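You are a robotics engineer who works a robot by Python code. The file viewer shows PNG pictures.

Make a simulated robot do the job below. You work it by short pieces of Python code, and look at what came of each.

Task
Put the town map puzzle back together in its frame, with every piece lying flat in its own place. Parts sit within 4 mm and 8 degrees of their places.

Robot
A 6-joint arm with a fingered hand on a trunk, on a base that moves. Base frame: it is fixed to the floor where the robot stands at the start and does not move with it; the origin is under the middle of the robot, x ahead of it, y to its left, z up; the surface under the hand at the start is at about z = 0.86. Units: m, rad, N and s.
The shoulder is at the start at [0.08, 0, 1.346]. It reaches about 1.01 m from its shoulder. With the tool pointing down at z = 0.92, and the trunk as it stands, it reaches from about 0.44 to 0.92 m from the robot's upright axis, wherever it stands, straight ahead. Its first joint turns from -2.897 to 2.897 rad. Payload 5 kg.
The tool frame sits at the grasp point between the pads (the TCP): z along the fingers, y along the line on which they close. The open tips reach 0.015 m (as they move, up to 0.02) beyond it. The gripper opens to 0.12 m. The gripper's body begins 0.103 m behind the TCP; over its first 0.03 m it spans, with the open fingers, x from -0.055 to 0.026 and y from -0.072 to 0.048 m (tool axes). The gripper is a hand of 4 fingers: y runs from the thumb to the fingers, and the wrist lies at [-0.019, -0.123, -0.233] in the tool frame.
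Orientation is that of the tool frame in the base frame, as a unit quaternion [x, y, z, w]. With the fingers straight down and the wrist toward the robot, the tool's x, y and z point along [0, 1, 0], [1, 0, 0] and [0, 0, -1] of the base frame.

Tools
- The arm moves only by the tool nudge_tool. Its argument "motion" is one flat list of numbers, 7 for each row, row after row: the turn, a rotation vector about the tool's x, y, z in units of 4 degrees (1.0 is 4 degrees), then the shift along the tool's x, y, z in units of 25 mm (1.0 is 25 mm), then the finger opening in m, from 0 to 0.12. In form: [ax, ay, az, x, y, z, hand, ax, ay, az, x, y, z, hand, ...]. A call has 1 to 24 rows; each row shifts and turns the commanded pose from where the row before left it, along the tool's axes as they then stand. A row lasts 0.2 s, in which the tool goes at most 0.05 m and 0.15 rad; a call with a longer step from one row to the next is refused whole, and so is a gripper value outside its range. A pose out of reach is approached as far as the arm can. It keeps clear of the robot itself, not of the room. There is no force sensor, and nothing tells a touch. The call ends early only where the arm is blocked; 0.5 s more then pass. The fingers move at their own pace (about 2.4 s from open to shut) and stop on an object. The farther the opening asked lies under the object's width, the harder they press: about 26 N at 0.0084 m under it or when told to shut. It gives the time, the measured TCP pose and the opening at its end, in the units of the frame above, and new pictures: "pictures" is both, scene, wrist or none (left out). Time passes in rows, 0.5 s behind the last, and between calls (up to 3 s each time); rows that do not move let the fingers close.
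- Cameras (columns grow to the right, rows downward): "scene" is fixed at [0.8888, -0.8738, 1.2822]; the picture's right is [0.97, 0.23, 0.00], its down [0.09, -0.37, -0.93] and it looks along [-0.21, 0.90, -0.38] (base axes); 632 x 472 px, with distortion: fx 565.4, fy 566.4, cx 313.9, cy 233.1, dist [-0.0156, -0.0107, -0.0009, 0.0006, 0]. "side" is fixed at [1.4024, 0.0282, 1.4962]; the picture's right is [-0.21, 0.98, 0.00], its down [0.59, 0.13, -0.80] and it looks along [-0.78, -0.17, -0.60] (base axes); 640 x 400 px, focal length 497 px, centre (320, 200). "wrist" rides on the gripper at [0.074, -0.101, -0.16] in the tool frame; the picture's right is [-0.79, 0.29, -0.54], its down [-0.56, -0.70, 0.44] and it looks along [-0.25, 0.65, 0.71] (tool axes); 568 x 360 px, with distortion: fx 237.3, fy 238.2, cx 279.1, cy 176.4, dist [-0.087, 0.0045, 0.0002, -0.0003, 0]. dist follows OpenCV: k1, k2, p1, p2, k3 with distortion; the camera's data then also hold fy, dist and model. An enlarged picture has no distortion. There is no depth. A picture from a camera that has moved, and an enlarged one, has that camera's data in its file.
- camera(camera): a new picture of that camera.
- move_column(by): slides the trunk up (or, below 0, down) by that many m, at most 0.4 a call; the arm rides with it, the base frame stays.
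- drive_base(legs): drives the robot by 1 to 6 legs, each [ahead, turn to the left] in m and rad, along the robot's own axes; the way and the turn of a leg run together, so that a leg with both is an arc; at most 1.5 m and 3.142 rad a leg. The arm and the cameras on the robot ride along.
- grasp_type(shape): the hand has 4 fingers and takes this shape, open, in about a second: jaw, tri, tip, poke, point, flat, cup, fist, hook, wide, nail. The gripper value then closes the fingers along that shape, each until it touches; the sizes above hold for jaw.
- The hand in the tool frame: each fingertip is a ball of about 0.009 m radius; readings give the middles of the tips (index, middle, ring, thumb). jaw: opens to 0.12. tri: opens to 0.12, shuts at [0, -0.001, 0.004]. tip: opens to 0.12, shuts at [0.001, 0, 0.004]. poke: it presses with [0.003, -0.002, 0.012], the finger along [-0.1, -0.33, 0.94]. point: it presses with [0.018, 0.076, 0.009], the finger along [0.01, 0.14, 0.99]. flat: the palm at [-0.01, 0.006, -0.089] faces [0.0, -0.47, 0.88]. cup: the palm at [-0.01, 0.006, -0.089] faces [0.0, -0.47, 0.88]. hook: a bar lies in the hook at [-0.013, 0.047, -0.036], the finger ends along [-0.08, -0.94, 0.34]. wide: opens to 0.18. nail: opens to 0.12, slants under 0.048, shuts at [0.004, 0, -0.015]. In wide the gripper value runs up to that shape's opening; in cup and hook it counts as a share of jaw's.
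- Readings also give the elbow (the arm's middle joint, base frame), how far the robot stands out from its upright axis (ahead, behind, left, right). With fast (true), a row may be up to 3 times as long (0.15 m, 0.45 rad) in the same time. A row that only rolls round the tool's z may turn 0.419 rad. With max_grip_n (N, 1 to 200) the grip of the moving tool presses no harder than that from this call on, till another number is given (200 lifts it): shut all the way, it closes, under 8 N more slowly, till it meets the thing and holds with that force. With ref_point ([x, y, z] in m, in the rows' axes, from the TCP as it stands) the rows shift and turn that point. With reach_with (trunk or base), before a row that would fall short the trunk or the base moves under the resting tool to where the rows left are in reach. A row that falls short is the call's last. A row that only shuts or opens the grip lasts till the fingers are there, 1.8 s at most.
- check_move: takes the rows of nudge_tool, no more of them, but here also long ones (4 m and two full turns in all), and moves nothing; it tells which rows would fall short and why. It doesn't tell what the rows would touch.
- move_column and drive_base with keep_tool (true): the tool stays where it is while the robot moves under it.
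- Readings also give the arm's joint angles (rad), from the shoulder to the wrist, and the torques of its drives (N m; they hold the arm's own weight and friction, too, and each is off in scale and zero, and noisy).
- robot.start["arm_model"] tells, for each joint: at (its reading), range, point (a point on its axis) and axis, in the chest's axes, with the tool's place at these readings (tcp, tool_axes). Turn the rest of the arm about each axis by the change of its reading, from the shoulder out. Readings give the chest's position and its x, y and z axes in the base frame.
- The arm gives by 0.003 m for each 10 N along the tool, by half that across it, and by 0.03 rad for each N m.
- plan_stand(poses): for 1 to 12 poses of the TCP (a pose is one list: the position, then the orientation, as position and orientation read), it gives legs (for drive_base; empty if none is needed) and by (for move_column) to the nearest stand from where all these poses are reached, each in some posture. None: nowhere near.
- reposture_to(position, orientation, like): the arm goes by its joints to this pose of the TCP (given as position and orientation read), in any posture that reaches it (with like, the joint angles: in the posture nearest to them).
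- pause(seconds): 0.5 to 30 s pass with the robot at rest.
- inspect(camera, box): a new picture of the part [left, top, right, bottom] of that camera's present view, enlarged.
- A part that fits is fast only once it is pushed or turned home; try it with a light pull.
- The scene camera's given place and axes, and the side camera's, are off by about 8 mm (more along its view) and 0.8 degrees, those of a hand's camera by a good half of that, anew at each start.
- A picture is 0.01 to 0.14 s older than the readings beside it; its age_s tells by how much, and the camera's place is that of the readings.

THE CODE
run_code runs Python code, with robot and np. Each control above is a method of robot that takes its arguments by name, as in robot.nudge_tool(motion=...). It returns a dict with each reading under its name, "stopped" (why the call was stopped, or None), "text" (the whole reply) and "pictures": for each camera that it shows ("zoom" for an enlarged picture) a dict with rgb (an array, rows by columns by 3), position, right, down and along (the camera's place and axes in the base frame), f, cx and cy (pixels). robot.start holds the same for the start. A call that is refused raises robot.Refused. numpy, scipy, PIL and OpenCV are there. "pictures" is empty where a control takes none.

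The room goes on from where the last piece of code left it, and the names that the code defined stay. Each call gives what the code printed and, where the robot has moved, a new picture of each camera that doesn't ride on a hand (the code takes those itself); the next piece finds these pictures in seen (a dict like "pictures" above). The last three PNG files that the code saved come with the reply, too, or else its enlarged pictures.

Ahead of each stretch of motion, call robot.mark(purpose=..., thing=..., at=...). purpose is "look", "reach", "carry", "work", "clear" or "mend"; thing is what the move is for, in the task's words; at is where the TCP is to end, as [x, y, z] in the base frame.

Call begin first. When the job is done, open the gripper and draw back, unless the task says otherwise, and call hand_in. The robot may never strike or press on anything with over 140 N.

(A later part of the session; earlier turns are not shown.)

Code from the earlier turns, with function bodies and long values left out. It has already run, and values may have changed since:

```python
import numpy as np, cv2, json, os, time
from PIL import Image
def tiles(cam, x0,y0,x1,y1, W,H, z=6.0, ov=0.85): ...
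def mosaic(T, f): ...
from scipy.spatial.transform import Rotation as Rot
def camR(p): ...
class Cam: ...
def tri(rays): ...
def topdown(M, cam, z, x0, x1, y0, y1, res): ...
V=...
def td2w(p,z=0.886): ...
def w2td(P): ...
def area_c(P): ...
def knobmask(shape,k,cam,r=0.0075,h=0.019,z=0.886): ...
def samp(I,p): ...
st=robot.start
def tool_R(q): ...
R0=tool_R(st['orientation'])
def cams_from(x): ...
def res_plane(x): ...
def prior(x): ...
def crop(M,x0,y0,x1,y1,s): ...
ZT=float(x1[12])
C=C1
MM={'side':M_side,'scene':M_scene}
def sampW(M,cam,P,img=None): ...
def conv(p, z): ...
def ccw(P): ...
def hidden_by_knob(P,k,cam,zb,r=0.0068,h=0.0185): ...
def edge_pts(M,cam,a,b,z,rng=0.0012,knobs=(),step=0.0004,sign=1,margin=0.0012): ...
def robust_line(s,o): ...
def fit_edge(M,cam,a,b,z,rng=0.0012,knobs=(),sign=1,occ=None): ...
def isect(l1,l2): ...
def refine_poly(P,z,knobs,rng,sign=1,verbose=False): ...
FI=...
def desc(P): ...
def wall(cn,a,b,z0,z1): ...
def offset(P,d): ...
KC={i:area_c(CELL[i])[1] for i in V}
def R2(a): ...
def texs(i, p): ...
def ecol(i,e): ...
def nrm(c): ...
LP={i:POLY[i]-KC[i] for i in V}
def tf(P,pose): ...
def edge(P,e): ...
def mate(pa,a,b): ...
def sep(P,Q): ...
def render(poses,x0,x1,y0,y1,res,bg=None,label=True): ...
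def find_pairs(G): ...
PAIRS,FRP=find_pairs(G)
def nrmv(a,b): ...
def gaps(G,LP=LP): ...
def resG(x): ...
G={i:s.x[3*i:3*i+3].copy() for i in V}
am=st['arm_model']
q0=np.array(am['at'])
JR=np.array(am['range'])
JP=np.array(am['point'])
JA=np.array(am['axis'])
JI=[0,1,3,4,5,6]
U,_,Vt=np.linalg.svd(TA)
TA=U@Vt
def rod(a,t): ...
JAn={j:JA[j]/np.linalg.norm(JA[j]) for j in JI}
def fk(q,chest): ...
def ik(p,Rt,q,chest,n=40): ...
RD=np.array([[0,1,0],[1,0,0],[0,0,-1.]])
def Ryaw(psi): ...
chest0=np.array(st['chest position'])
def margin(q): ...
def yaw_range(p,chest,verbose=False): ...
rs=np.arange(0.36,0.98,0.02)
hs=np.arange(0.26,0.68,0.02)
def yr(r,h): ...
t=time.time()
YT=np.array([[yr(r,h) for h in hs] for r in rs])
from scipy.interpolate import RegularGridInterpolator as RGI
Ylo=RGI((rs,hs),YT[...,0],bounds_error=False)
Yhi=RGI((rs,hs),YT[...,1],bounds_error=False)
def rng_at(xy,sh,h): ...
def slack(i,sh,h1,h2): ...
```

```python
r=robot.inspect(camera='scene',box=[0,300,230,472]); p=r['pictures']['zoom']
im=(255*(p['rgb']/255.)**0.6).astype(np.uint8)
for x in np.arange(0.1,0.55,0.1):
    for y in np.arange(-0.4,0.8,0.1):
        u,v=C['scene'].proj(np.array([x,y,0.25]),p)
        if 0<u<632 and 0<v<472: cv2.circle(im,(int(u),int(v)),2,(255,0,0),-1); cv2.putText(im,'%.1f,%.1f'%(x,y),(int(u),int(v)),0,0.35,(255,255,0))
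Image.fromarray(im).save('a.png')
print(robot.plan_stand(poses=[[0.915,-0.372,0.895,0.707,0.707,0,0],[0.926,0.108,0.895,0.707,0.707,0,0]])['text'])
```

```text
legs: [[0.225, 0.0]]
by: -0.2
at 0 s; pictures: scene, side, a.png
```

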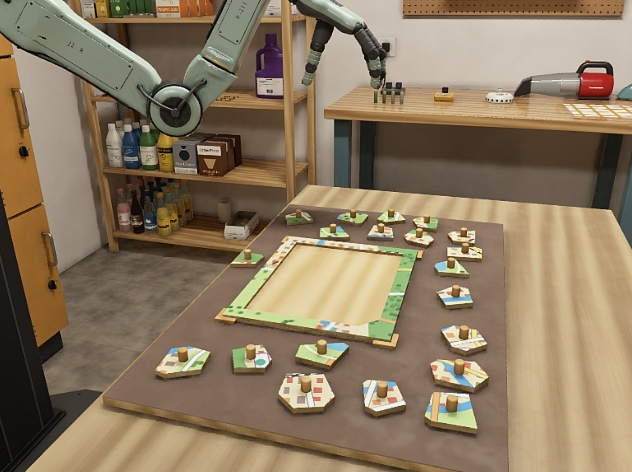

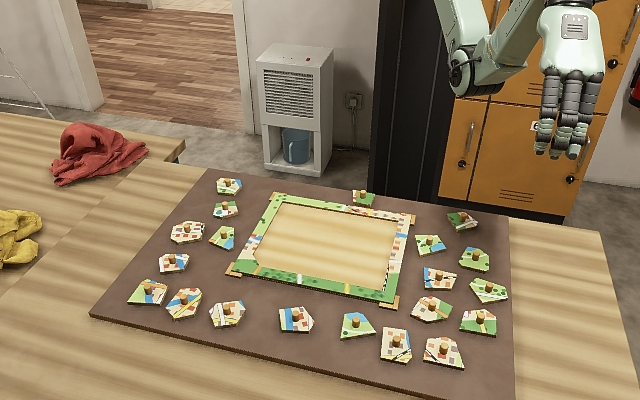

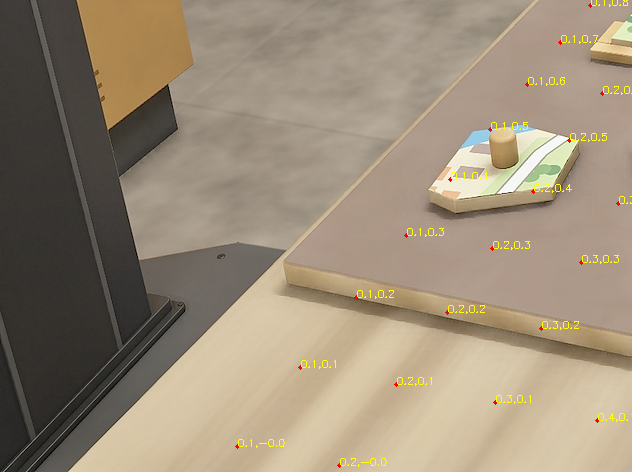

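```python
# tidy outlines: make the gaps uniform
g,gf=gaps(G); corr={}
for (a,b),gg in zip(PAIRS,g):
    d=(gg-0.0011)/2; corr[a]=d; corr[b]=d[::-1]
for (a,f),gg in zip(FRP,gf): corr[a]=gg-0.00079
LP2={}
for i in V:
    P=LP[i]; L=[]
    for e in range(len(P)):
        a,b=edge(P,e); n=nrmv(a,b); d=corr[i,e]; L.append((a+n*d[0],b+n*d[1]))
    LP2[i]=np.array([isect(L[e-1],L[e]) for e in range(len(P))])
print({i:round(float(np.abs(LP2[i]-LP[i]).max()*1e3),2) for i in V})
FIs=offset(FI,-0.0001)
from scipy.optimize import linprog
from scipy.sparse import lil_matrix
WN={i:tf(LP2[i],G[i]) for i in V}
# contact constraints, linear in (dx,dy,dth) of each piece, mm and rad*25mm
CON=[]
def jac(i,p,n): r=p-G[i][:2]; return np.array([n[0],n[1],(r[0]*n[1]-r[1]*n[0])/0.025])
for (i,e),(j,f) in PAIRS:
    p,q=edge(WN[i],e); r,s_=edge(WN[j],f); n=nrmv(p,q)
    for u,v in ((p,s_),(q,r)): CON.append((i,j,(v-u)@n*1e3,-jac(i,u,n),jac(j,v,n)))
for (i,e),f in FRP:
    p,q=edge(WN[i],e); a,b=edge(FIs,f); n=nrmv(a,b)
    for u in (p,q): CON.append((i,-1,(a-u)@n*1e3,-jac(i,u,n),None))
def plan(order,fixed={},gmin=0.3,gw=0.15,dmax=1.8,smax=2.0,cap=2.0,wmin=12):
    # vars: X(60) Y(60) c(20) cmin, |X|(60), |Y-X|(60)
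    rank={p:k for k,p in enumerate(order)}; N=261; rowsA=[]; rhs=[]
    def add(d,b): rowsA.append(d); rhs.append(b)
    def term(d,base,co):
        for k in range(3): d[base+k]=d.get(base+k,0)-co[k]
    for i,j,g0,ji,jj in CON:
        if j<0:
            if i in fixed: continue
            d={}; term(d,3*i,ji); add(d,g0-gw)
            d={120+i:1}; term(d,60+3*i,ji); add(d,g0)
        else:
            if i in fixed and j in fixed: continue
            d={}; term(d,3*i,ji); term(d,3*j,jj); add(d,g0-gmin)
            if rank[i]>rank[j]: d={120+i:1}; term(d,60+3*i,ji); term(d,3*j,jj)
            else: d={120+j:1}; term(d,3*i,ji); term(d,60+3*j,jj)
            add(d,g0)
    bounds=[(None,None)]*120+[(None,cap)]*21+[(0,None)]*120
    for i in V:
        if i in fixed:
            for k in range(3): bounds[3*i+k]=bounds[60+3*i+k]=(fixed[i][k],fixed[i][k])
            continue
        add({140:1,120+i:-1},0)
        for an in np.arange(8)*np.pi/4:
            add({3*i:np.cos(an),3*i+1:np.sin(an)},dmax)
            add({60+3*i:np.cos(an),61+3*i:np.sin(an),3*i:-np.cos(an),3*i+1:-np.sin(an)},smax)
        bounds[3*i+2]=(-0.6,0.6)
        add({62+3*i:1,3*i+2:-1},0); add({62+3*i:-1,3*i+2:1},0)
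        for k in range(3):
            for sg in (1,-1):
                add({3*i+k:sg,141+3*i+k:-1},0); add({60+3*i+k:sg,3*i+k:-sg,201+3*i+k:-1},0)
    Am=lil_matrix((len(rowsA),N))
    for r_,d in enumerate(rowsA):
        for k,v in d.items(): Am[r_,k]=v
    c=np.zeros(N); c[120:140]=-1; c[140]=-wmin; c[141:201]=np.tile([0.05,0.05,0.5],20); c[201:]=0.05
    s=linprog(c,A_ub=Am.tocsr(),b_ub=rhs,bounds=bounds,method='highs')
    if s.x is None: return None
    return dict(X=s.x[:60].reshape(20,3),Y=s.x[60:120].reshape(20,3),c=s.x[120:140],cmin=s.x[140],f=s.fun)
orders={'raster':[17,9,15,11,10,3,16,0,6,14,5,8,4,7,2,12,18,1,13,19],
'ring':[17,3,5,12,9,15,11,10,14,2,19,13,1,18,16,8,6,7,0,4],
'cols':[17,3,5,12,9,16,8,18,10,14,2,19,11,6,13,7,15,0,1,4],
'diag':[17,9,3,15,16,5,11,0,8,12,10,6,4,18,14,7,1,2,13,19],
'corners':[17,10,19,12,3,5,9,11,14,2,13,18,15,1,16,6,8,7,0,4]}
for k,o in orders.items():
    t=time.time(); r=plan(o); print(k,round(r['f'],1),round(r['cmin'],2),r['c'][o].round(1),round(time.time()-t,2))
```

```text
{0: 0.07, 1: 0.24, 2: 0.1, 3: 0.08, 4: 0.24, 5: 0.11, 6: 0.11, 7: 0.14, 8: 0.2, 9: 0.03, 10: 0.16, 11: 0.13, 12: 0.26, 13: 0.07, 14: 0.04, 15: 0.04, 16: 0.11, 17: 0.18, 18: 0.66, 19: 0.47}
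raster -48.1 1.48 [2.  2.  2.  1.5 1.5 2.  1.8 1.7 2.  1.5 1.5 2.  1.7 1.5 1.5 1.5 1.5 1.5 1.7 1.6] 0.06
ring -46.8 1.33 [2.  2.  1.5 1.3 1.8 2.  1.4 1.3 2.  2.  1.3 2.  2.  1.8 1.3 1.8 1.3 1.5 1.7 1.9] 0.04
cols -46.7 1.3 [2.  2.  1.5 1.3 1.7 1.6 1.8 1.7 2.  2.  2.  1.3 1.9 1.3 2.  1.8 1.3 1.6 1.4 2. ] 0.04
diag -48.1 1.48 [2.  2.  2.  2.  1.8 1.5 1.5 1.7 2.  1.5 1.5 2.  1.7 1.5 1.5 1.5 1.5 1.5 1.7 1.6] 0.05
corners -52.1 1.61 [2.  2.  2.  1.8 2.  1.6 1.6 1.9 2.  2.  1.6 1.9 1.6 1.6 2.  1.6 1.6 1.9 1.6 1.9] 0.04
at 0 s; pictures: none, as the robot has not moved
```

```python
Ks=st['pictures']['side']; Kc=st['pictures']['scene']
for nm,uv in dict(locker1=(440,205),locker2=(560,228),dehum=(325,177),dehum2=(265,170)).items(): print(nm,C['side'].onz(np.array(uv,float),Ks,0).round(2))
for nm,uv in dict(locker=(62,345),shelf=(112,252),shelf2=(290,285)).items(): print(nm,C['scene'].onz(np.array(uv,float),Kc,0).round(2))
for nm,uv in dict(t1=(20,472),t2=(310,185),t3=(610,208)).items(): print(nm,C['scene'].onz(np.array(uv,float),Kc,0.857).round(3))
r=robot.check_move(motion=[0,0,2,1,0,0,0.05]*6); print(r)
r=robot.check_move(motion=[0,0,0,0,0,9.5,0.05]); print(r)
```

```text
locker1 [-0.62  0.19  0.  ]
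locker2 [-0.56  0.74 -0.  ]
dehum [-0.73 -0.42  0.  ]
dehum2 [-0.73 -0.75 -0.  ]
locker [-0.55  0.75  0.  ]
shelf [-0.85  1.59  0.  ]
shelf2 [0.2  1.43 0.  ]
t1 [ 0.507 -0.535  0.857]
t2 [0.567 0.398 0.857]
t3 [1.233 0.374 0.857]
{'stopped': None, 'text': 'every row is in reach\nfingertips at the last pose, as now bent (base frame): [[0.777, 0.326, 1.13], [0.762, 0.31, 1.129], [0.745, 0.295, 1.134], [0.68, 0.422, 1.132]]', 'every row is in reach': '', 'fingertips at the last pose, as now bent (base frame)': [[0.777, 0.326, 1.13], [0.762, 0.31, 1.129], [0.745, 0.295, 1.134], [0.68, 0.422, 1.132]], 'pictures': {}}
{'stopped': None, 'text': 'every row is in reach\nfingertips at the last pose, as now bent (base frame): [[0.744, 0.242, 0.892], [0.745, 0.22, 0.891], [0.745, 0.198, 0.896], [0.607, 0.234, 0.894]]', 'every row is in reach': '', 'fingertips at the last pose, as now bent (base frame)': [[0.744, 0.242, 0.892], [0.745, 0.22, 0.891], [0.745, 0.198, 0.896], [0.607, 0.234, 0.894]], 'pictures': {}}
at 0 s; pictures: scene, side
```

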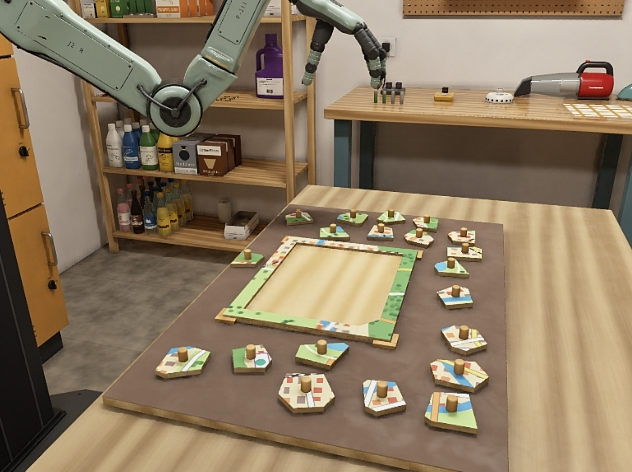

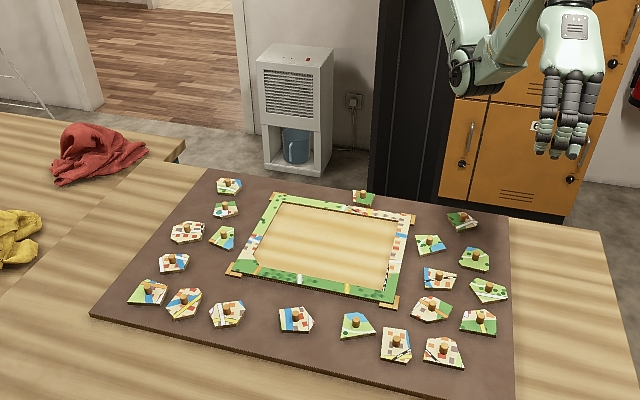

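```python
U_R=np.radians(4); U_T=0.025
def rows_from(p,R,poses):
    out=[]
    for (p2,R2_,h) in poses:
        out+=list(Rot.from_matrix(R.T@R2_).as_rotvec()/U_R)+list(R.T@(p2-p)/U_T)+[float(h)]; p,R=p2,R2_
    return [float(v) for v in out]
def virt(p,psi,base,dz):
    l=R2(-base[2])@(p[:2]-base[:2]); return np.array([l[0]+0.0026,l[1],p[2]-dz]),Ryaw(psi-base[2])
pS=np.array(st['position']); RS=R0
def test(xy,psi,base,dz):
    p,Rr=virt(np.r_[xy,0.893],np.radians(psi),base,dz); p0_,R0_=virt(np.r_[xy,0.893],0,base,dz)
    t=robot.check_move(motion=rows_from(pS,RS,[(p0_,R0_,0.03),(p,Rr,0.03)]))['text']
    return t.split('\nfingertips')[0].replace('\n',' | ')[:260]
base=np.array([0.1441,-0.0178,-0.25])
for nm,xy,psi,dz in [('p19',KC[19],30,0.095),('p19',KC[19],70,0.095),('p5',KC[5],-6,0.095),('g5',G[5][:2],-108,0.095),('p9',KC[9],-80,0.095),('g9',G[9][:2],73,0.095),('g9',G[9][:2],85,0.095),('p9',KC[9],-95,0.095),('p11',KC[11],-65,0.0),('p11',KC[11],-65,0.095),('g11',G[11][:2],114,0.2),('g11',G[11][:2],114,0.095)]:
    print(nm,psi,dz,test(xy,psi,base,dz))
```

```text
p19 30 0.095 would fall short: row 1, 2 (row 1: the arm would meet the robot's body; short by 0.019 m and 0.017 rad; another posture of the arm reaches the last pose; with reach_with the robot looks for a place from which the rows are in reach)
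p19 70 0.095 would fall short: row 1, 2 (row 1: the arm would meet the robot's body; short by 0.019 m and 0.017 rad; another posture of the arm reaches the last pose; with reach_with the robot looks for a place from which the rows are in reach)
p5 -6 0.095 every row is in reach
g5 -108 0.095 every row is in reach
p9 -80 0.095 every row is in reach
g9 73 0.095 every row is in reach
g9 85 0.095 would fall short: row 2 (row 2: joint 5 at its end (1 is at the shoulder); short by 0.001 m and 0.087 rad; the last pose is in reach with the trunk moved by 0.05 m; with reach_with the robot looks for a place from which the rows are in reach)
p9 -95 0.095 would fall short: row 2 (row 2: the arm is stretched; short by 0.001 m and 0.07 rad; the last pose is in reach with the trunk moved by -0.05 m; with reach_with the robot looks for a place from which the rows are in reach)
p11 -65 0.0 every row is in reach
p11 -65 0.095 every row is in reach
g11 114 0.2 every row is in reach
g11 114 0.095 would fall short: row 2 (row 2: joint 5 at its end (1 is at the shoulder); short by 0.002 m and 0.419 rad; the last pose is in reach with the trunk moved by 0.1 m; with reach_with the robot looks for a place from which the rows are in reach)
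at 0 s; pictures: scene, side
```

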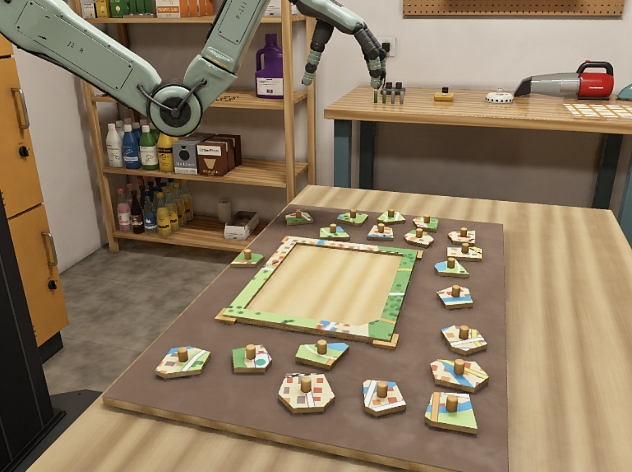

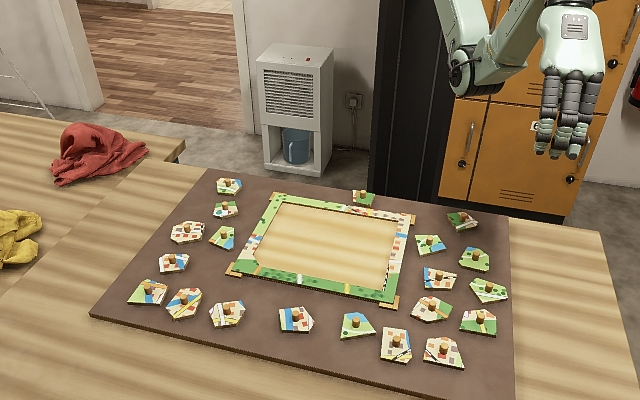

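```python
def test2(xy,psi,base,dz):
    p,Rr=virt(np.r_[xy,0.893],np.radians(psi),base,dz); p0_,R0_=virt(np.r_[0.72,-0.1,0.92],np.radians(psi),base,dz)
    t=robot.check_move(motion=rows_from(pS,RS,[(p0_,R0_,0.03),(p+[0,0,0.04],Rr,0.03),(p,Rr,0.03)]))['text']
    return t.split('\nfingertips')[0].replace('\n',' | ')[:160]
for nm,xy,psi,dz in [('p19',KC[19],30,0.095),('p19',KC[19],45,0.095),('p19',KC[19],60,0.095),('p19',KC[19],-50,0.095),('p19',KC[19],40,0.2),('g11',G[11][:2],0,0.095),('g11',G[11][:2],0,0.0),('p18',KC[18],10,0.095),('p0',KC[0],20,0.095),('p11',KC[11],-57,0.095),('p11',KC[11],-70,0.095),('p11',KC[11],60,0.095),('g11',G[11][:2],-120,0.2),('g11',G[11][:2],125,0.2)]:
    print(nm,psi,dz,test2(xy,psi,base,dz))
```

```text
p19 30 0.095 every row is in reach
p19 45 0.095 every row is in reach
p19 60 0.095 every row is in reach
p19 -50 0.095 every row is in reach
p19 40 0.2 every row is in reach
g11 0 0.095 every row is in reach
g11 0 0.0 every row is in reach
p18 10 0.095 every row is in reach
p0 20 0.095 every row is in reach
p11 -57 0.095 every row is in reach
p11 -70 0.095 would fall short: row 3 (row 3: the arm is stretched; short by 0.023 m and 0.0 rad; the last pose is in reach with the trunk moved by -0.05 m; with reach_with t
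p11 60 0.095 every row is in reach
g11 -120 0.2 would fall short: row 2 (row 2: joint 5 at its end (1 is at the shoulder); short by 0.036 m and 0.0 rad; another posture of the arm reaches the last pose; with 
g11 125 0.2 would fall short: row 2 (row 2: joint 5 at its end (1 is at the shoulder); short by 0.037 m and 0.0 rad; another posture of the arm reaches the last pose; with
at 0 s; pictures: scene, side
```

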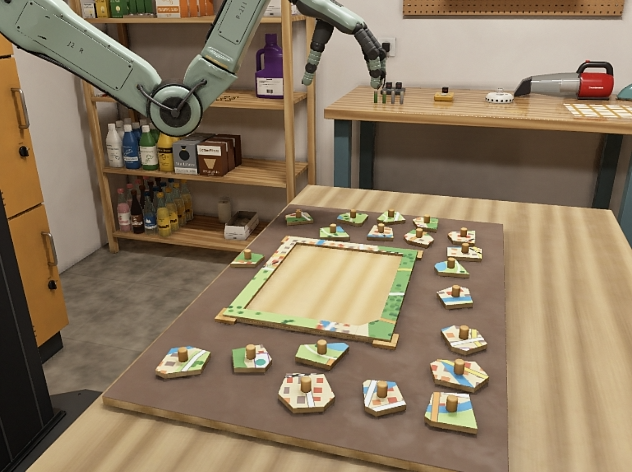

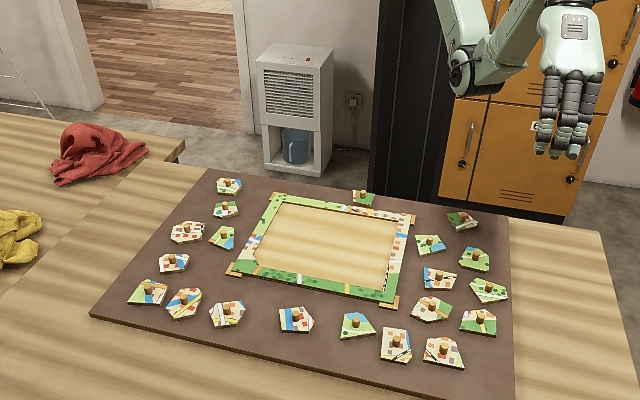

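```python
LOG=[]
def show(r):
    for k in ('t','stopped','position','orientation','opening','fingertips','joint angles','elbow','robot x, y, heading','chest position'): print(k,r.get(k))
robot.mark(purpose='reach',thing='puzzle piece with the pond corner',at=[float(KC[17][0]),float(KC[17][1]),0.895])
r=robot.drive_base(legs=[[0.143,-0.25]]); show(r); LOG.append(r)
if not r['stopped']:
    r=robot.move_column(by=0.09); show(r); LOG.append(r)
    r=robot.grasp_type(shape='tri'); show(r); LOG.append(r)
```

```text
t 2.0
stopped None
position [0.8539, 0.0367, 1.1341]
orientation [0.792, 0.611, 0.001, 0.001]
opening 0.1197
fingertips [[0.0086, 0.0682, 0.0041], [-0.0133, 0.0683, 0.0042], [-0.0366, 0.0692, 0.0], [0.0, -0.0692, 0.0027]]
joint angles [-0.426, 0.798, 0.0, 1.831, -0.278, -2.011, 0.225]
elbow [0.5327, 0.0158, 1.0864]
robot x, y, heading [0.1436, -0.0167, -0.256]
chest position [0.142, -0.0171, 1.3453]
t 3.7
stopped None
position [0.8546, 0.036, 1.2229]
orientation [0.792, 0.611, 0.001, 0.001]
opening 0.1197
fingertips [[0.0086, 0.0682, 0.0041], [-0.0133, 0.0683, 0.0042], [-0.0366, 0.0692, 0.0], [0.0, -0.0692, 0.0027]]
joint angles [-0.426, 0.801, 0.0, 1.833, -0.279, -2.014, 0.225]
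elbow [0.5328, 0.0159, 1.1785]
robot x, y, heading [0.1436, -0.0167, -0.256]
chest position [0.1416, -0.0177, 1.4343]
t 4.6
stopped None
position [0.855, 0.0368, 1.2236]
orientation [0.792, 0.611, 0.001, 0.001]
opening 0.1184
fingertips [[0.0111, 0.0679, 0.0037], [-0.0107, 0.0686, 0.0047], [-0.0333, -0.0094, -0.0638], [-0.0005, -0.0699, 0.0019]]
joint angles [-0.426, 0.801, 0.0, 1.833, -0.279, -2.014, 0.225]
elbow [0.5328, 0.0159, 1.1785]
robot x, y, heading [0.1436, -0.0167, -0.256]
chest position [0.1411, -0.0177, 1.4343]
at 5 s; pictures: scene, side
```

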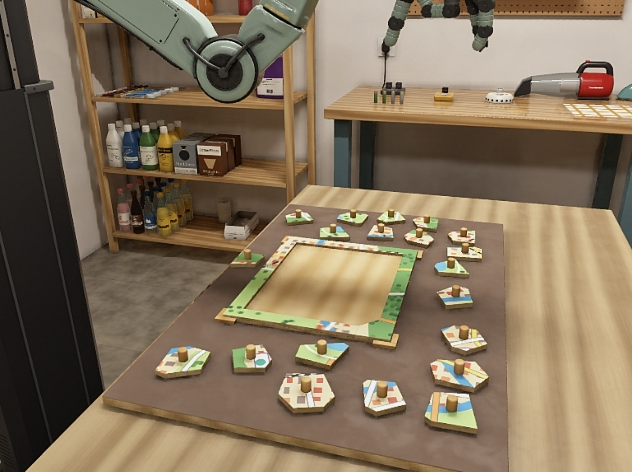

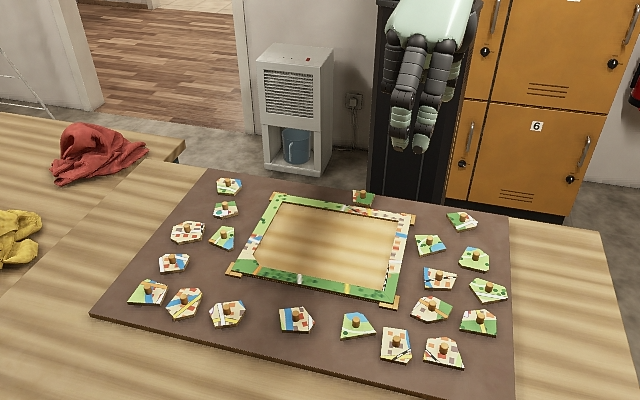

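```python
def zoom_at(cn,P,cam=None,z=6.0):
    K=st['pictures'][cn]; H,W=K['rgb'].shape[:2]
    u,v=(cam or C[cn]).proj(np.asarray(P,float),K); w,h=W/z,H/z
    x0=float(np.clip(u-w/2,0,W-w)); y0=float(np.clip(v-h/2,0,H-h))
    return robot.inspect(camera=cn,box=[x0,y0,x0+w,y0+h])['pictures']['zoom']
def tipsW(r): return np.array(r['position'])+np.array(r['fingertips'])@tool_R(r['orientation']).T
HOBS=[]
def hand_obs(r,name):
    tp=tipsW(r); c=tp[[0,1,3]].mean(0)
    ims={cn:zoom_at(cn,c) for cn in C}; HOBS.append((r,ims)); return ims
ims=hand_obs(LOG[-1],'h1')
# knob check
def draw_knob(im,cam,K,k,zb,r,h,s=1):
    an=np.linspace(0,2*np.pi,40)
    for zz,rr in ((zb,r),(zb+h-0.002,r),(zb+h,r-0.002)):
        uv=cam.proj(np.c_[k[0]+rr*np.cos(an),k[1]+rr*np.sin(an),np.full(40,zz)],K)
        cv2.polylines(im,[(((uv+0.5)*s-0.5)*16).astype(np.int32)],False,(255,0,255),1,cv2.LINE_AA,4)
outs=[]
for cn in C:
    row=[]
    for i in (17,5,11,2):
        u,v=C[cn].proj(np.r_[KC[i],ZT+0.008],MM[cn]).astype(int); K=dict(MM[cn]); K['cx']-=u-60; K['cy']-=v-70
        im=crop(MM[cn],u-60,v-70,u+60,v+70,3).copy(); draw_knob(im,C[cn],K,KC[i],ZT,0.006,0.016,3); row.append(im)
    outs.append(np.hstack(row))
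Image.fromarray(np.vstack(outs)).save('a.png')
Image.fromarray(np.vstack([ims['side']['rgb'][:,:632],ims['scene']['rgb']])).save('b.png')
```

```text
at 5 s; pictures: a.png, b.png
```

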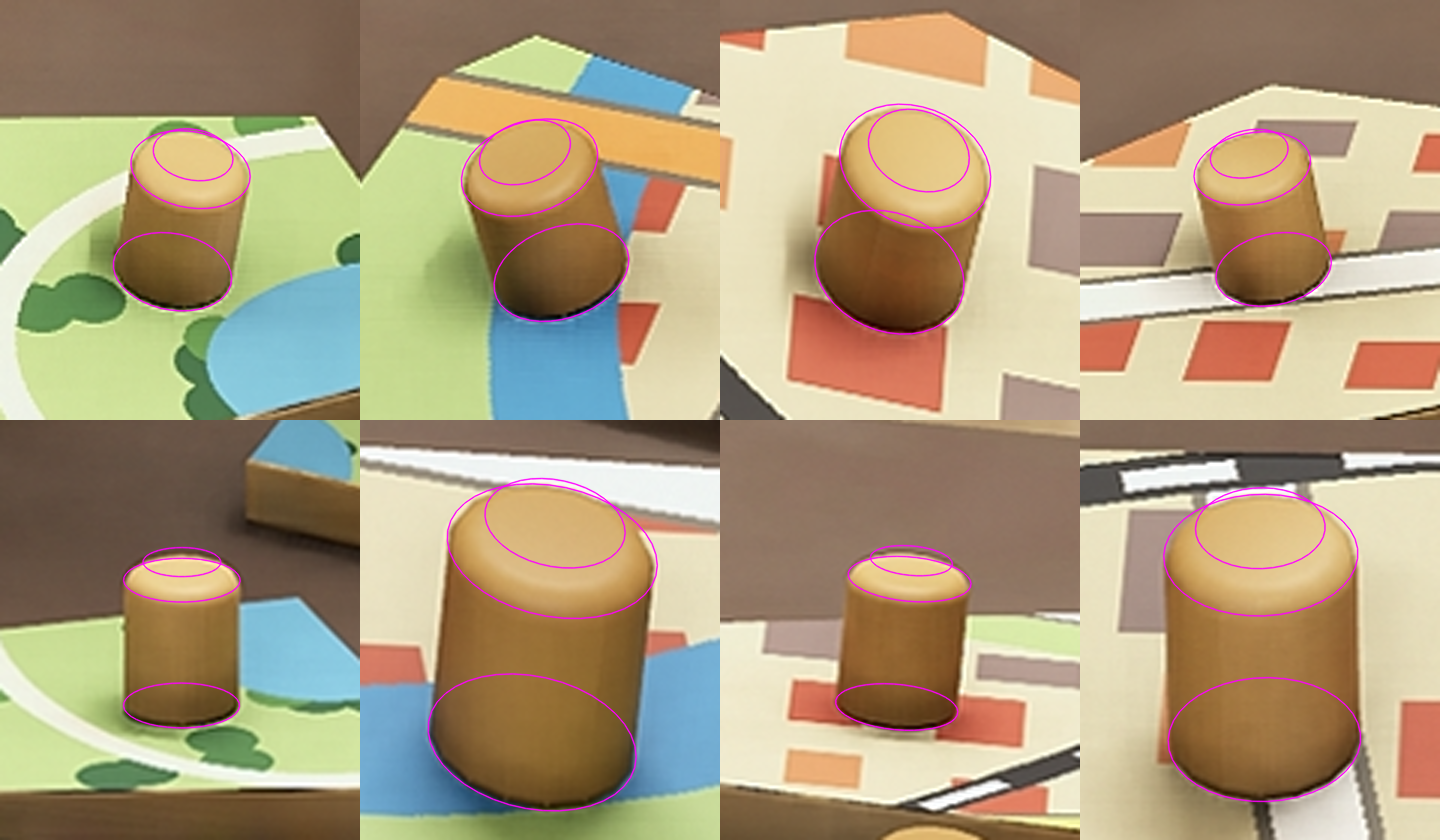

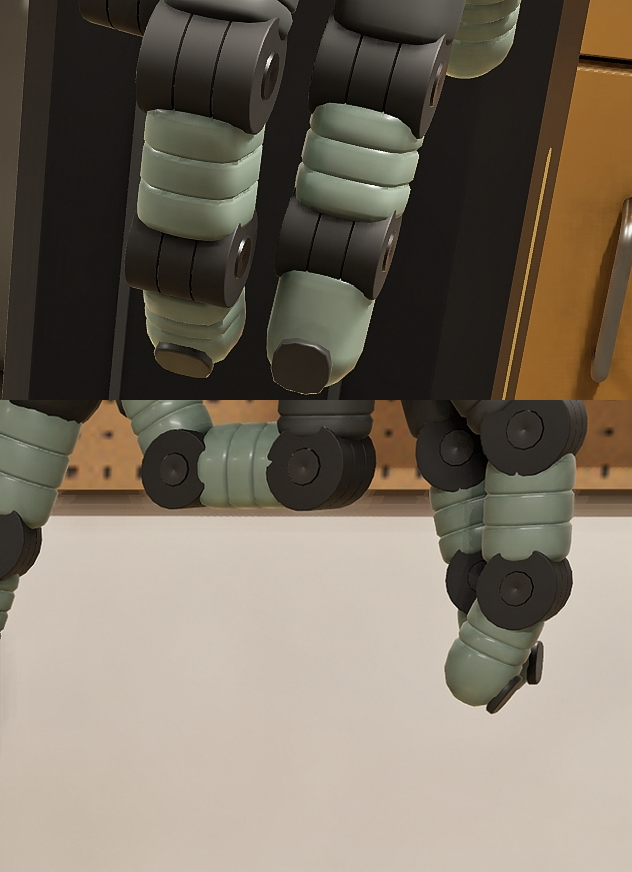

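```python
CMD=dict(p=np.array([0.8548,0.0364,1.2233]),R=tool_R(LOG[-1]['orientation']),psi=-0.2565,h=0.12)
def trap(D,vmax,ramp=2,nmin=3):
    # cumulative shares for a smooth speed profile, each step <= vmax/D
    n=nmin
    while True:
        w=np.array([min(1,(k+0.7)/(ramp+0.7),(n-k-1+0.5)/(ramp+1.0)) for k in range(n)])
        if D*w.max()/w.sum()<=vmax: return np.cumsum(w)/w.sum()
        n+=1
def run(poses,check=True,**kw):
    # poses: list of (p,psi,h)
    P=[(np.array(p,float),Ryaw(a),h) for p,a,h in poses]
    chunks=[P] if len(P)<=24 else [P[:len(P)//2],P[len(P)//2:]]
    for ch in chunks:
        m=rows_from(CMD['p'],CMD['R'],ch)
        if check:
            t=robot.check_move(motion=m)['text']
            if not t.startswith('every row'): raise RuntimeError(t)
        r=robot.nudge_tool(motion=m,**kw)
        CMD['p'],CMD['R'],CMD['h']=ch[-1]; CMD['psi']=poses[P.index(ch[-1]) if False else (len(ch)-1 if ch is chunks[0] else -1)][1]
        r['cmd']=(CMD['p'].copy(),CMD['psi']); LOG.append(r)
        e=np.array(r['position'])-CMD['p']; er=Rot.from_matrix(tool_R(r['orientation'])@CMD['R'].T).as_rotvec()
        print('t %.1f'%r['t'],'rows',len(ch),'err mm',(e*1e3).round(1),'mrad',(er*1e3).round(0),'open',r['opening'],'chest z',r['chest position'][2],'stopped',r['stopped'])
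        if r['stopped']: raise RuntimeError(r['text'])
    return r
def line(p1,psi1,h,vmax=0.04,nmin=2):
    p0,a0=CMD['p'],CMD['psi']; D=max(np.linalg.norm(p1-p0)/vmax,abs(psi1-a0)/0.135)
    return [(p0+(p1-p0)*u,a0+(psi1-a0)*u,h) for u in trap(D,1,nmin=nmin)]
OFF=np.array([0.0,0.0,0.005])   # first guess: vision frame -> robot frame
tgt=np.r_[KC[17],ZT+0.016+0.016+0.012]+OFF
robot.mark(purpose='reach',thing='puzzle piece with the pond corner',at=[float(v) for v in np.r_[KC[17],0.896]])
p0=CMD['p'].copy(); a0=CMD['psi']; a1=np.radians(20)
us=trap(0.36,0.04); poses=[]
for u in us:
    v=1-(1-u)**1.6
    poses.append((np.r_[p0[:2]+(tgt[:2]-p0[:2])*v,p0[2]+(tgt[2]-p0[2])*u],a0+(a1-a0)*v,0.026))
r=run(poses,pictures='wrist'); show(r)
ims=hand_obs(r,'h2')
def overlay_tips(ims,r,off,s=2):
    out=[]
    for cn in C:
        p=ims[cn]; im=cv2.resize(p['rgb'],None,fx=s,fy=s,interpolation=cv2.INTER_CUBIC)
        for t_ in tipsW(r)[[0,1,3]]-off:
            uv=C[cn].proj(t_,p); rad=0.009*p['f']/np.linalg.norm(t_-C[cn].pos)
            cv2.circle(im,tuple((((uv+0.5)*s-0.5)*16).astype(int).tolist()),int(rad*s*16),(255,0,255),1,cv2.LINE_AA,4)
        out.append(im)
    return out
o=overlay_tips(ims,r,OFF); Image.fromarray(o[0]).save('a.png'); Image.fromarray(o[1]).save('b.png')
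Image.fromarray(r['pictures']['wrist']['rgb']).save('c.png')
```

```text
t 7.5 rows 12 err mm [-1.8 -0.7  0.5] mrad [-2.  1.  1.] open 0.0264 chest z 1.4343 stopped None
t 7.5
stopped None
position [0.6892, 0.0763, 0.9253]
orientation [0.573, 0.819, -0.001, 0.0]
opening 0.0264
fingertips [[0.0116, 0.023, 0.005], [-0.0117, 0.0224, 0.0046], [-0.0335, -0.0085, -0.0661], [-0.0002, -0.0235, 0.0041]]
joint angles [-0.407, 0.028, 0.0, 2.051, 0.119, -1.445, -0.176]
elbow [0.2667, -0.0303, 1.029]
robot x, y, heading [0.1435, -0.0167, -0.256]
chest position [0.1411, -0.0178, 1.4343]
at 7 s; pictures: scene, side, a.png, b.png, c.png
```

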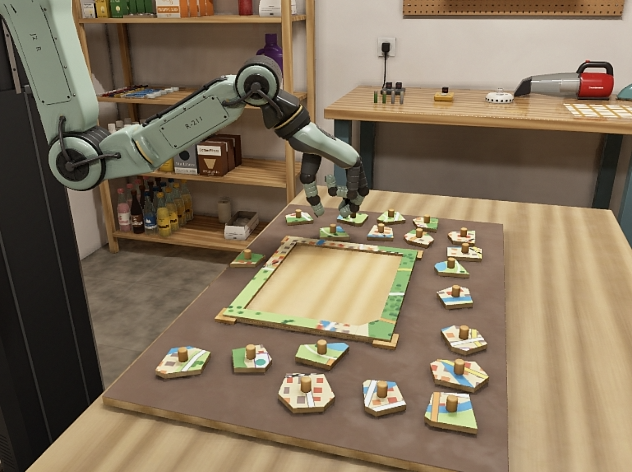

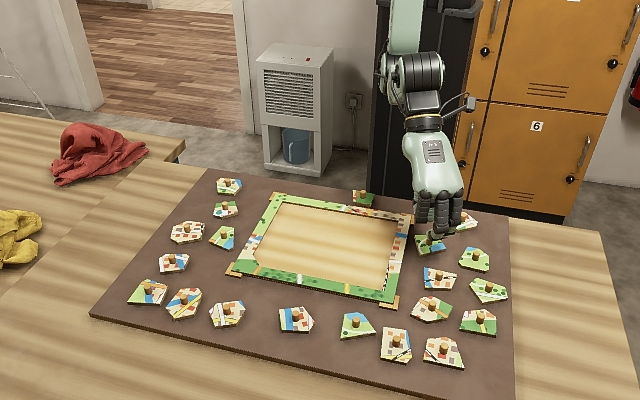

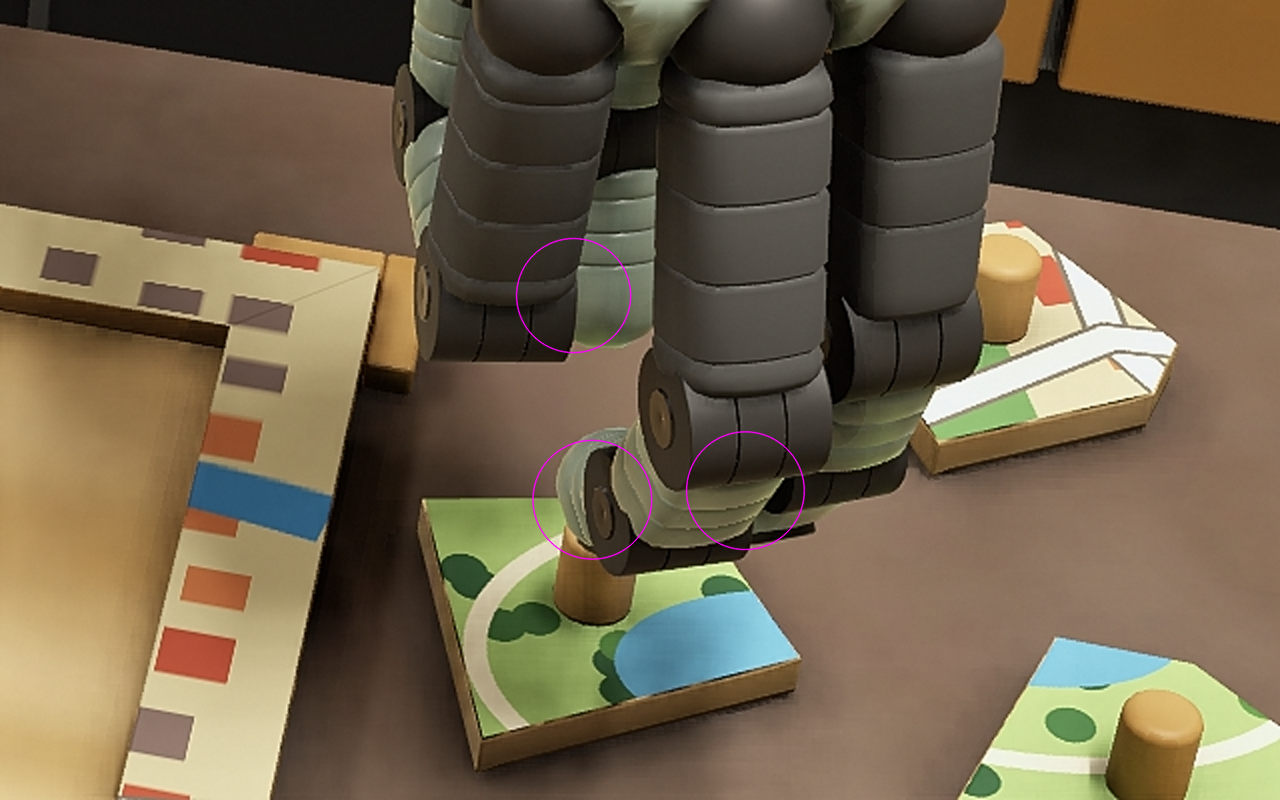

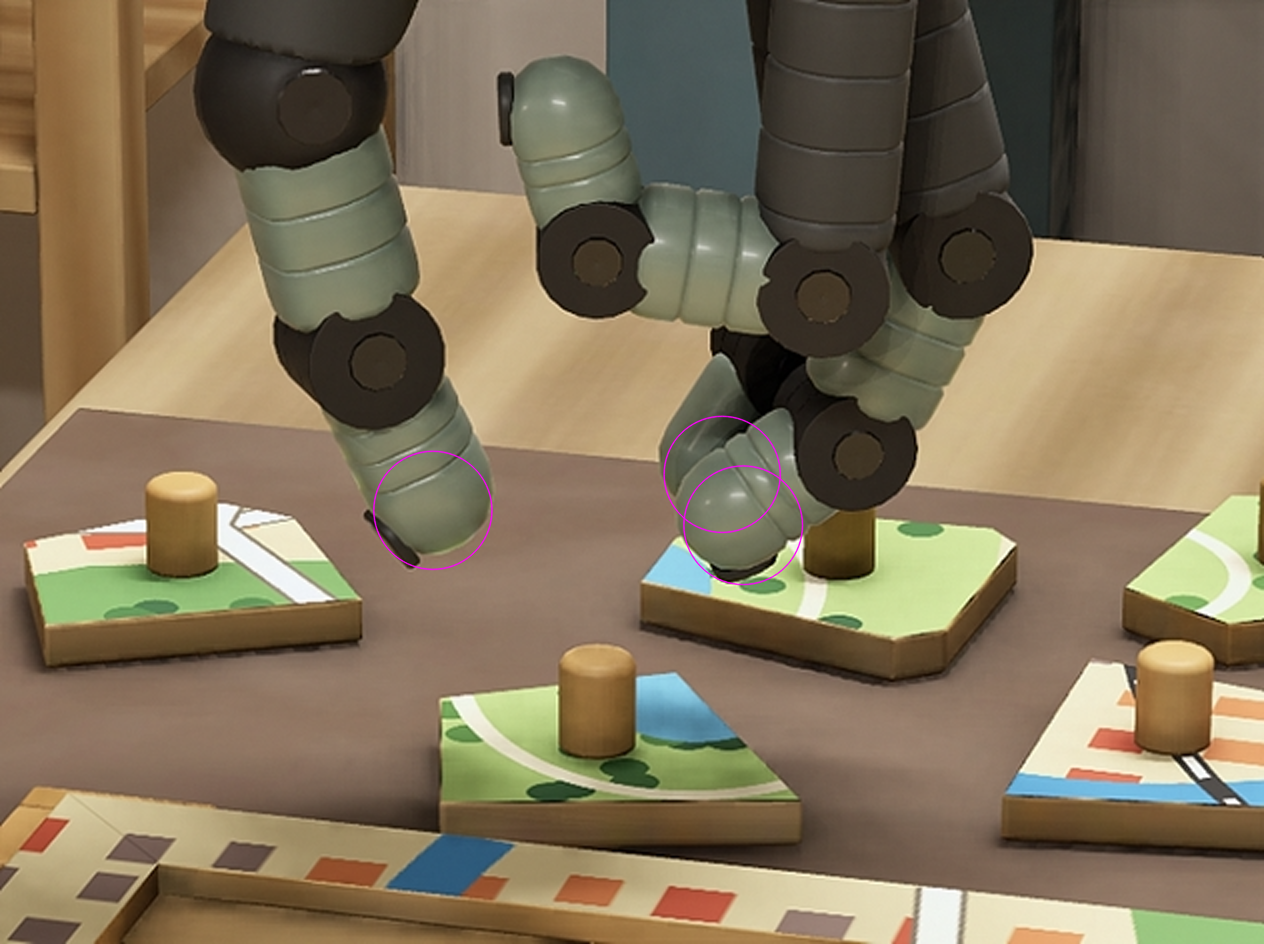

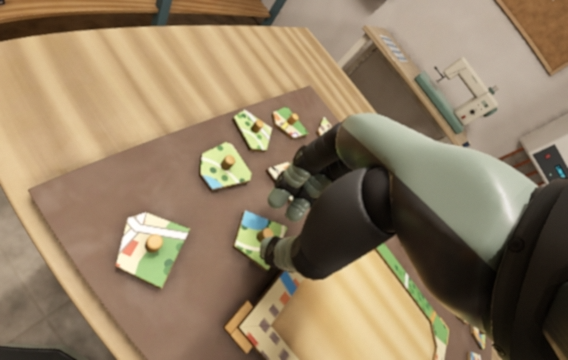

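```python
def tipcrops(ims,r,off,s=8,hw=45):
    out=[]
    for cn in C:
        p=ims[cn]; row=[]
        for t_ in tipsW(r)[[0,1,3]]-off:
            uv=C[cn].proj(t_,p); u,v=uv.astype(int); rad=0.009*p['f']/np.linalg.norm(t_-C[cn].pos)
            I=cv2.copyMakeBorder(p['rgb'],hw,hw,hw,hw,cv2.BORDER_CONSTANT)[v:v+2*hw,u:u+2*hw]
            im=cv2.resize((255*(I/255.)**0.7).astype(np.uint8),None,fx=s,fy=s,interpolation=cv2.INTER_CUBIC)
            cv2.circle(im,tuple((((uv-[u-hw,v-hw]+0.5)*s-0.5)*16).astype(int).tolist()),int(rad*s*16),(255,0,255),1,cv2.LINE_AA,4)
            row.append(im)
        out.append(np.hstack(row))
    return np.vstack(out)
OFF=np.array([0.0018,-0.004,0.0042])
Image.fromarray(tipcrops(ims,r,OFF,s=6)).save('a.png')
pw=robot.inspect(camera='wrist',box=[200,165,342,255+20])['pictures']['zoom']
print({a:(b if a!='rgb' else b.shape) for a,b in pw.items()})
Image.fromarray(cv2.resize(pw['rgb'],None,fx=2,fy=2,interpolation=cv2.INTER_CUBIC)).save('b.png')
```

```text
{'position': array([0.5694, 0.1123, 1.0861]), 'right': array([ 0.5406, -0.6433,  0.5421]), 'down': array([-0.4679, -0.7655, -0.4417]), 'along': array([ 0.6991, -0.0149, -0.7148]), 'f': 756.3, 'cx': 310.7, 'cy': 36.4, 'age_s': 0.038, 'rgb': (357, 568, 3)}
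at 7 s; pictures: a.png, b.png
```

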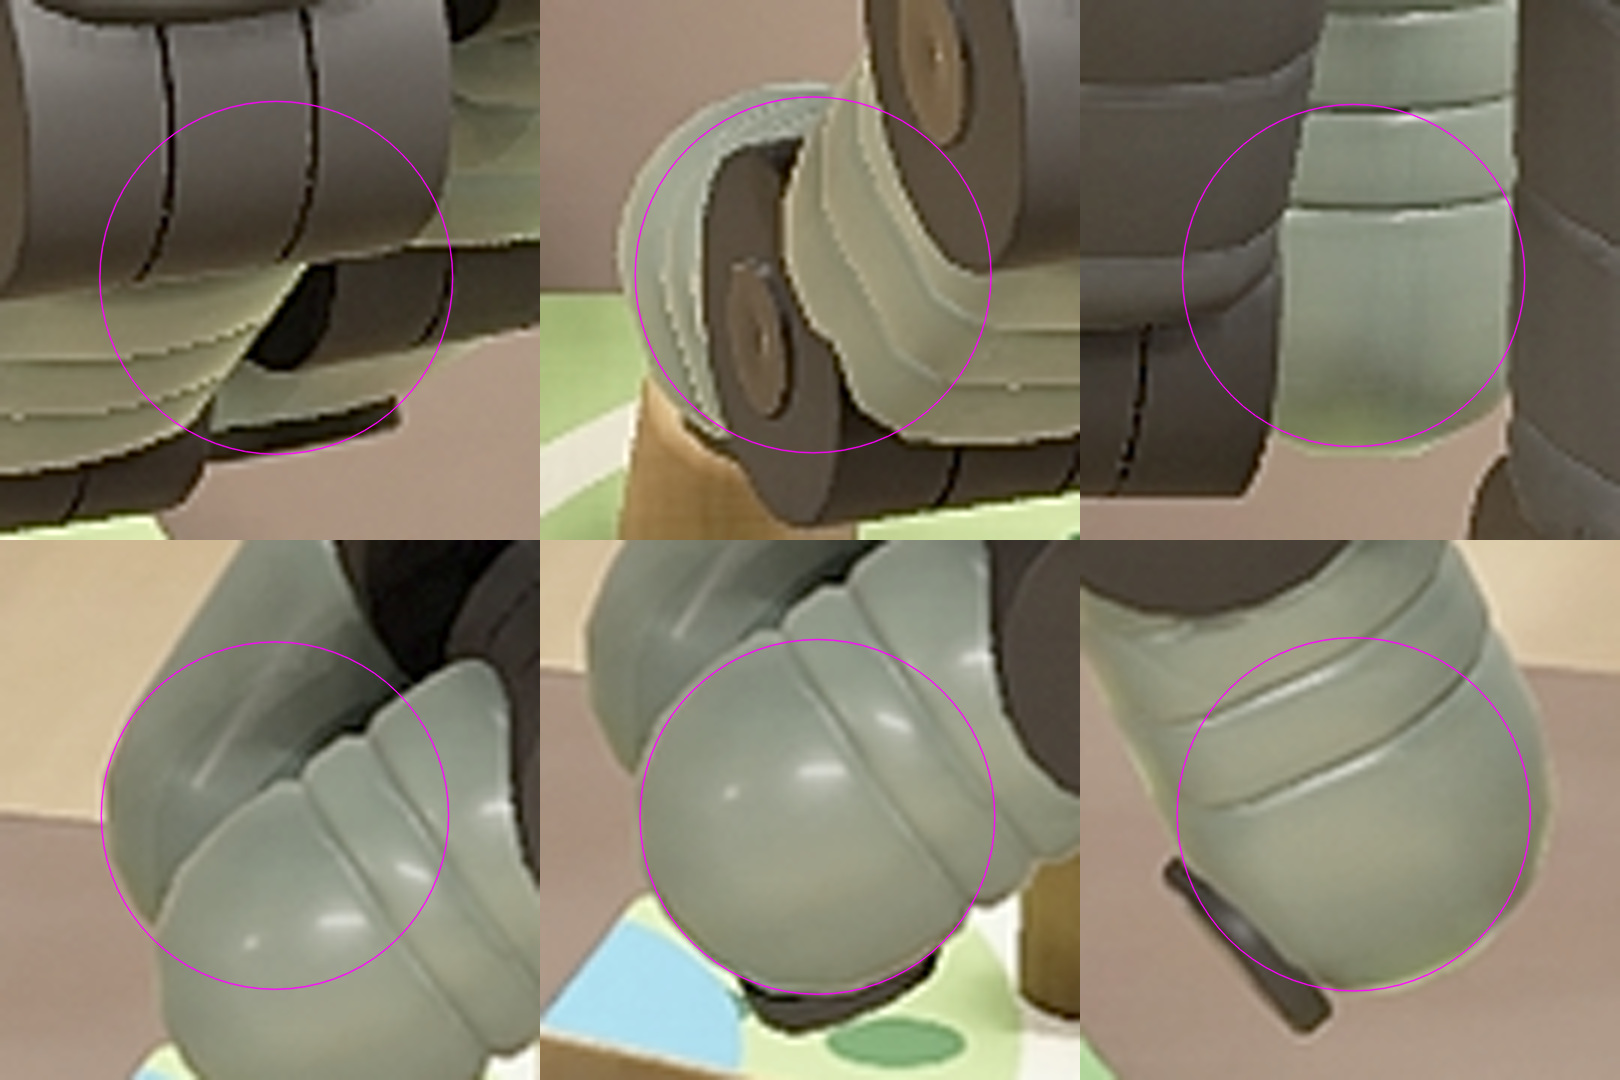

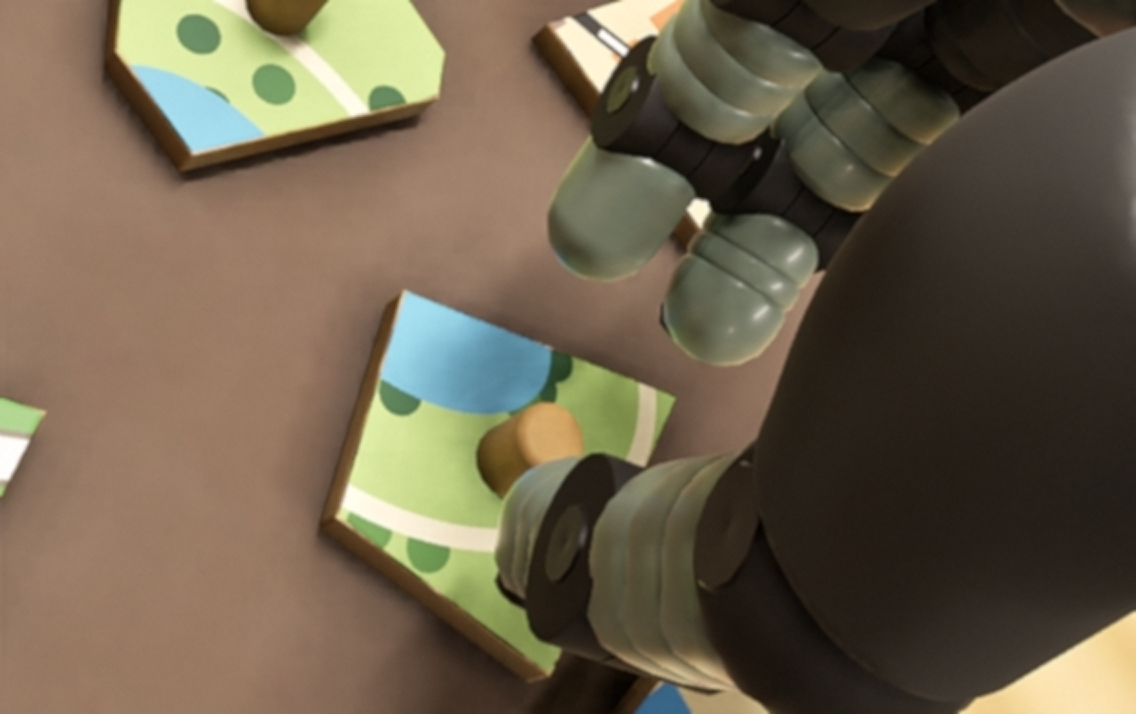

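```python
OFFC=np.array([0.0036,-0.0033,0.0037])  # commanded minus vision
def ydir(psi): return np.array([np.cos(psi),np.sin(psi),0.])
psi=CMD['psi']
pg=np.r_[KC[17],ZT+0.0169]-0.0028*ydir(psi)+OFFC
p0=CMD['p']
poses=[(np.r_[pg[:2],p0[2]+(pg[2]-p0[2])*u],psi,0.02) for u in (0.3,0.7,0.93,1.0)]
r=run(poses+[(pg,psi,0.02),(pg,psi,0.0)],max_grip_n=8); show(r)
ims=hand_obs(r,'h3')
o=overlay_tips(ims,r,OFF); Image.fromarray(o[0]).save('a.png'); Image.fromarray(o[1]).save('b.png')
WBOX=[200,150,342,240]
pw=robot.inspect(camera='wrist',box=WBOX)['pictures']['zoom']; ims['wrist']=pw
Image.fromarray(cv2.resize(pw['rgb'],None,fx=2,fy=2,interpolation=cv2.INTER_CUBIC)).save('c.png')
```

```text
t 10.2 rows 6 err mm [-0.7 -1.6  0.8] mrad [-2.  1.  1.] open 0.0044 chest z 1.4329 stopped None
t 10.2
stopped None
position [0.6912, 0.0712, 0.8972]
orientation [0.573, 0.819, -0.001, 0.0]
opening 0.0044
fingertips [[0.0117, 0.0115, 0.004], [-0.0107, 0.0088, 0.0034], [-0.0328, -0.0083, -0.0694], [0.0016, -0.011, 0.0029]]
joint angles [-0.398, 0.007, 0.0, 1.986, 0.126, -1.36, -0.195]
elbow [0.2577, -0.0353, 1.0284]
robot x, y, heading [0.1435, -0.0167, -0.256]
chest position [0.1421, -0.0176, 1.4329]
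at 10 s; pictures: scene, side, a.png, b.png, c.png
```

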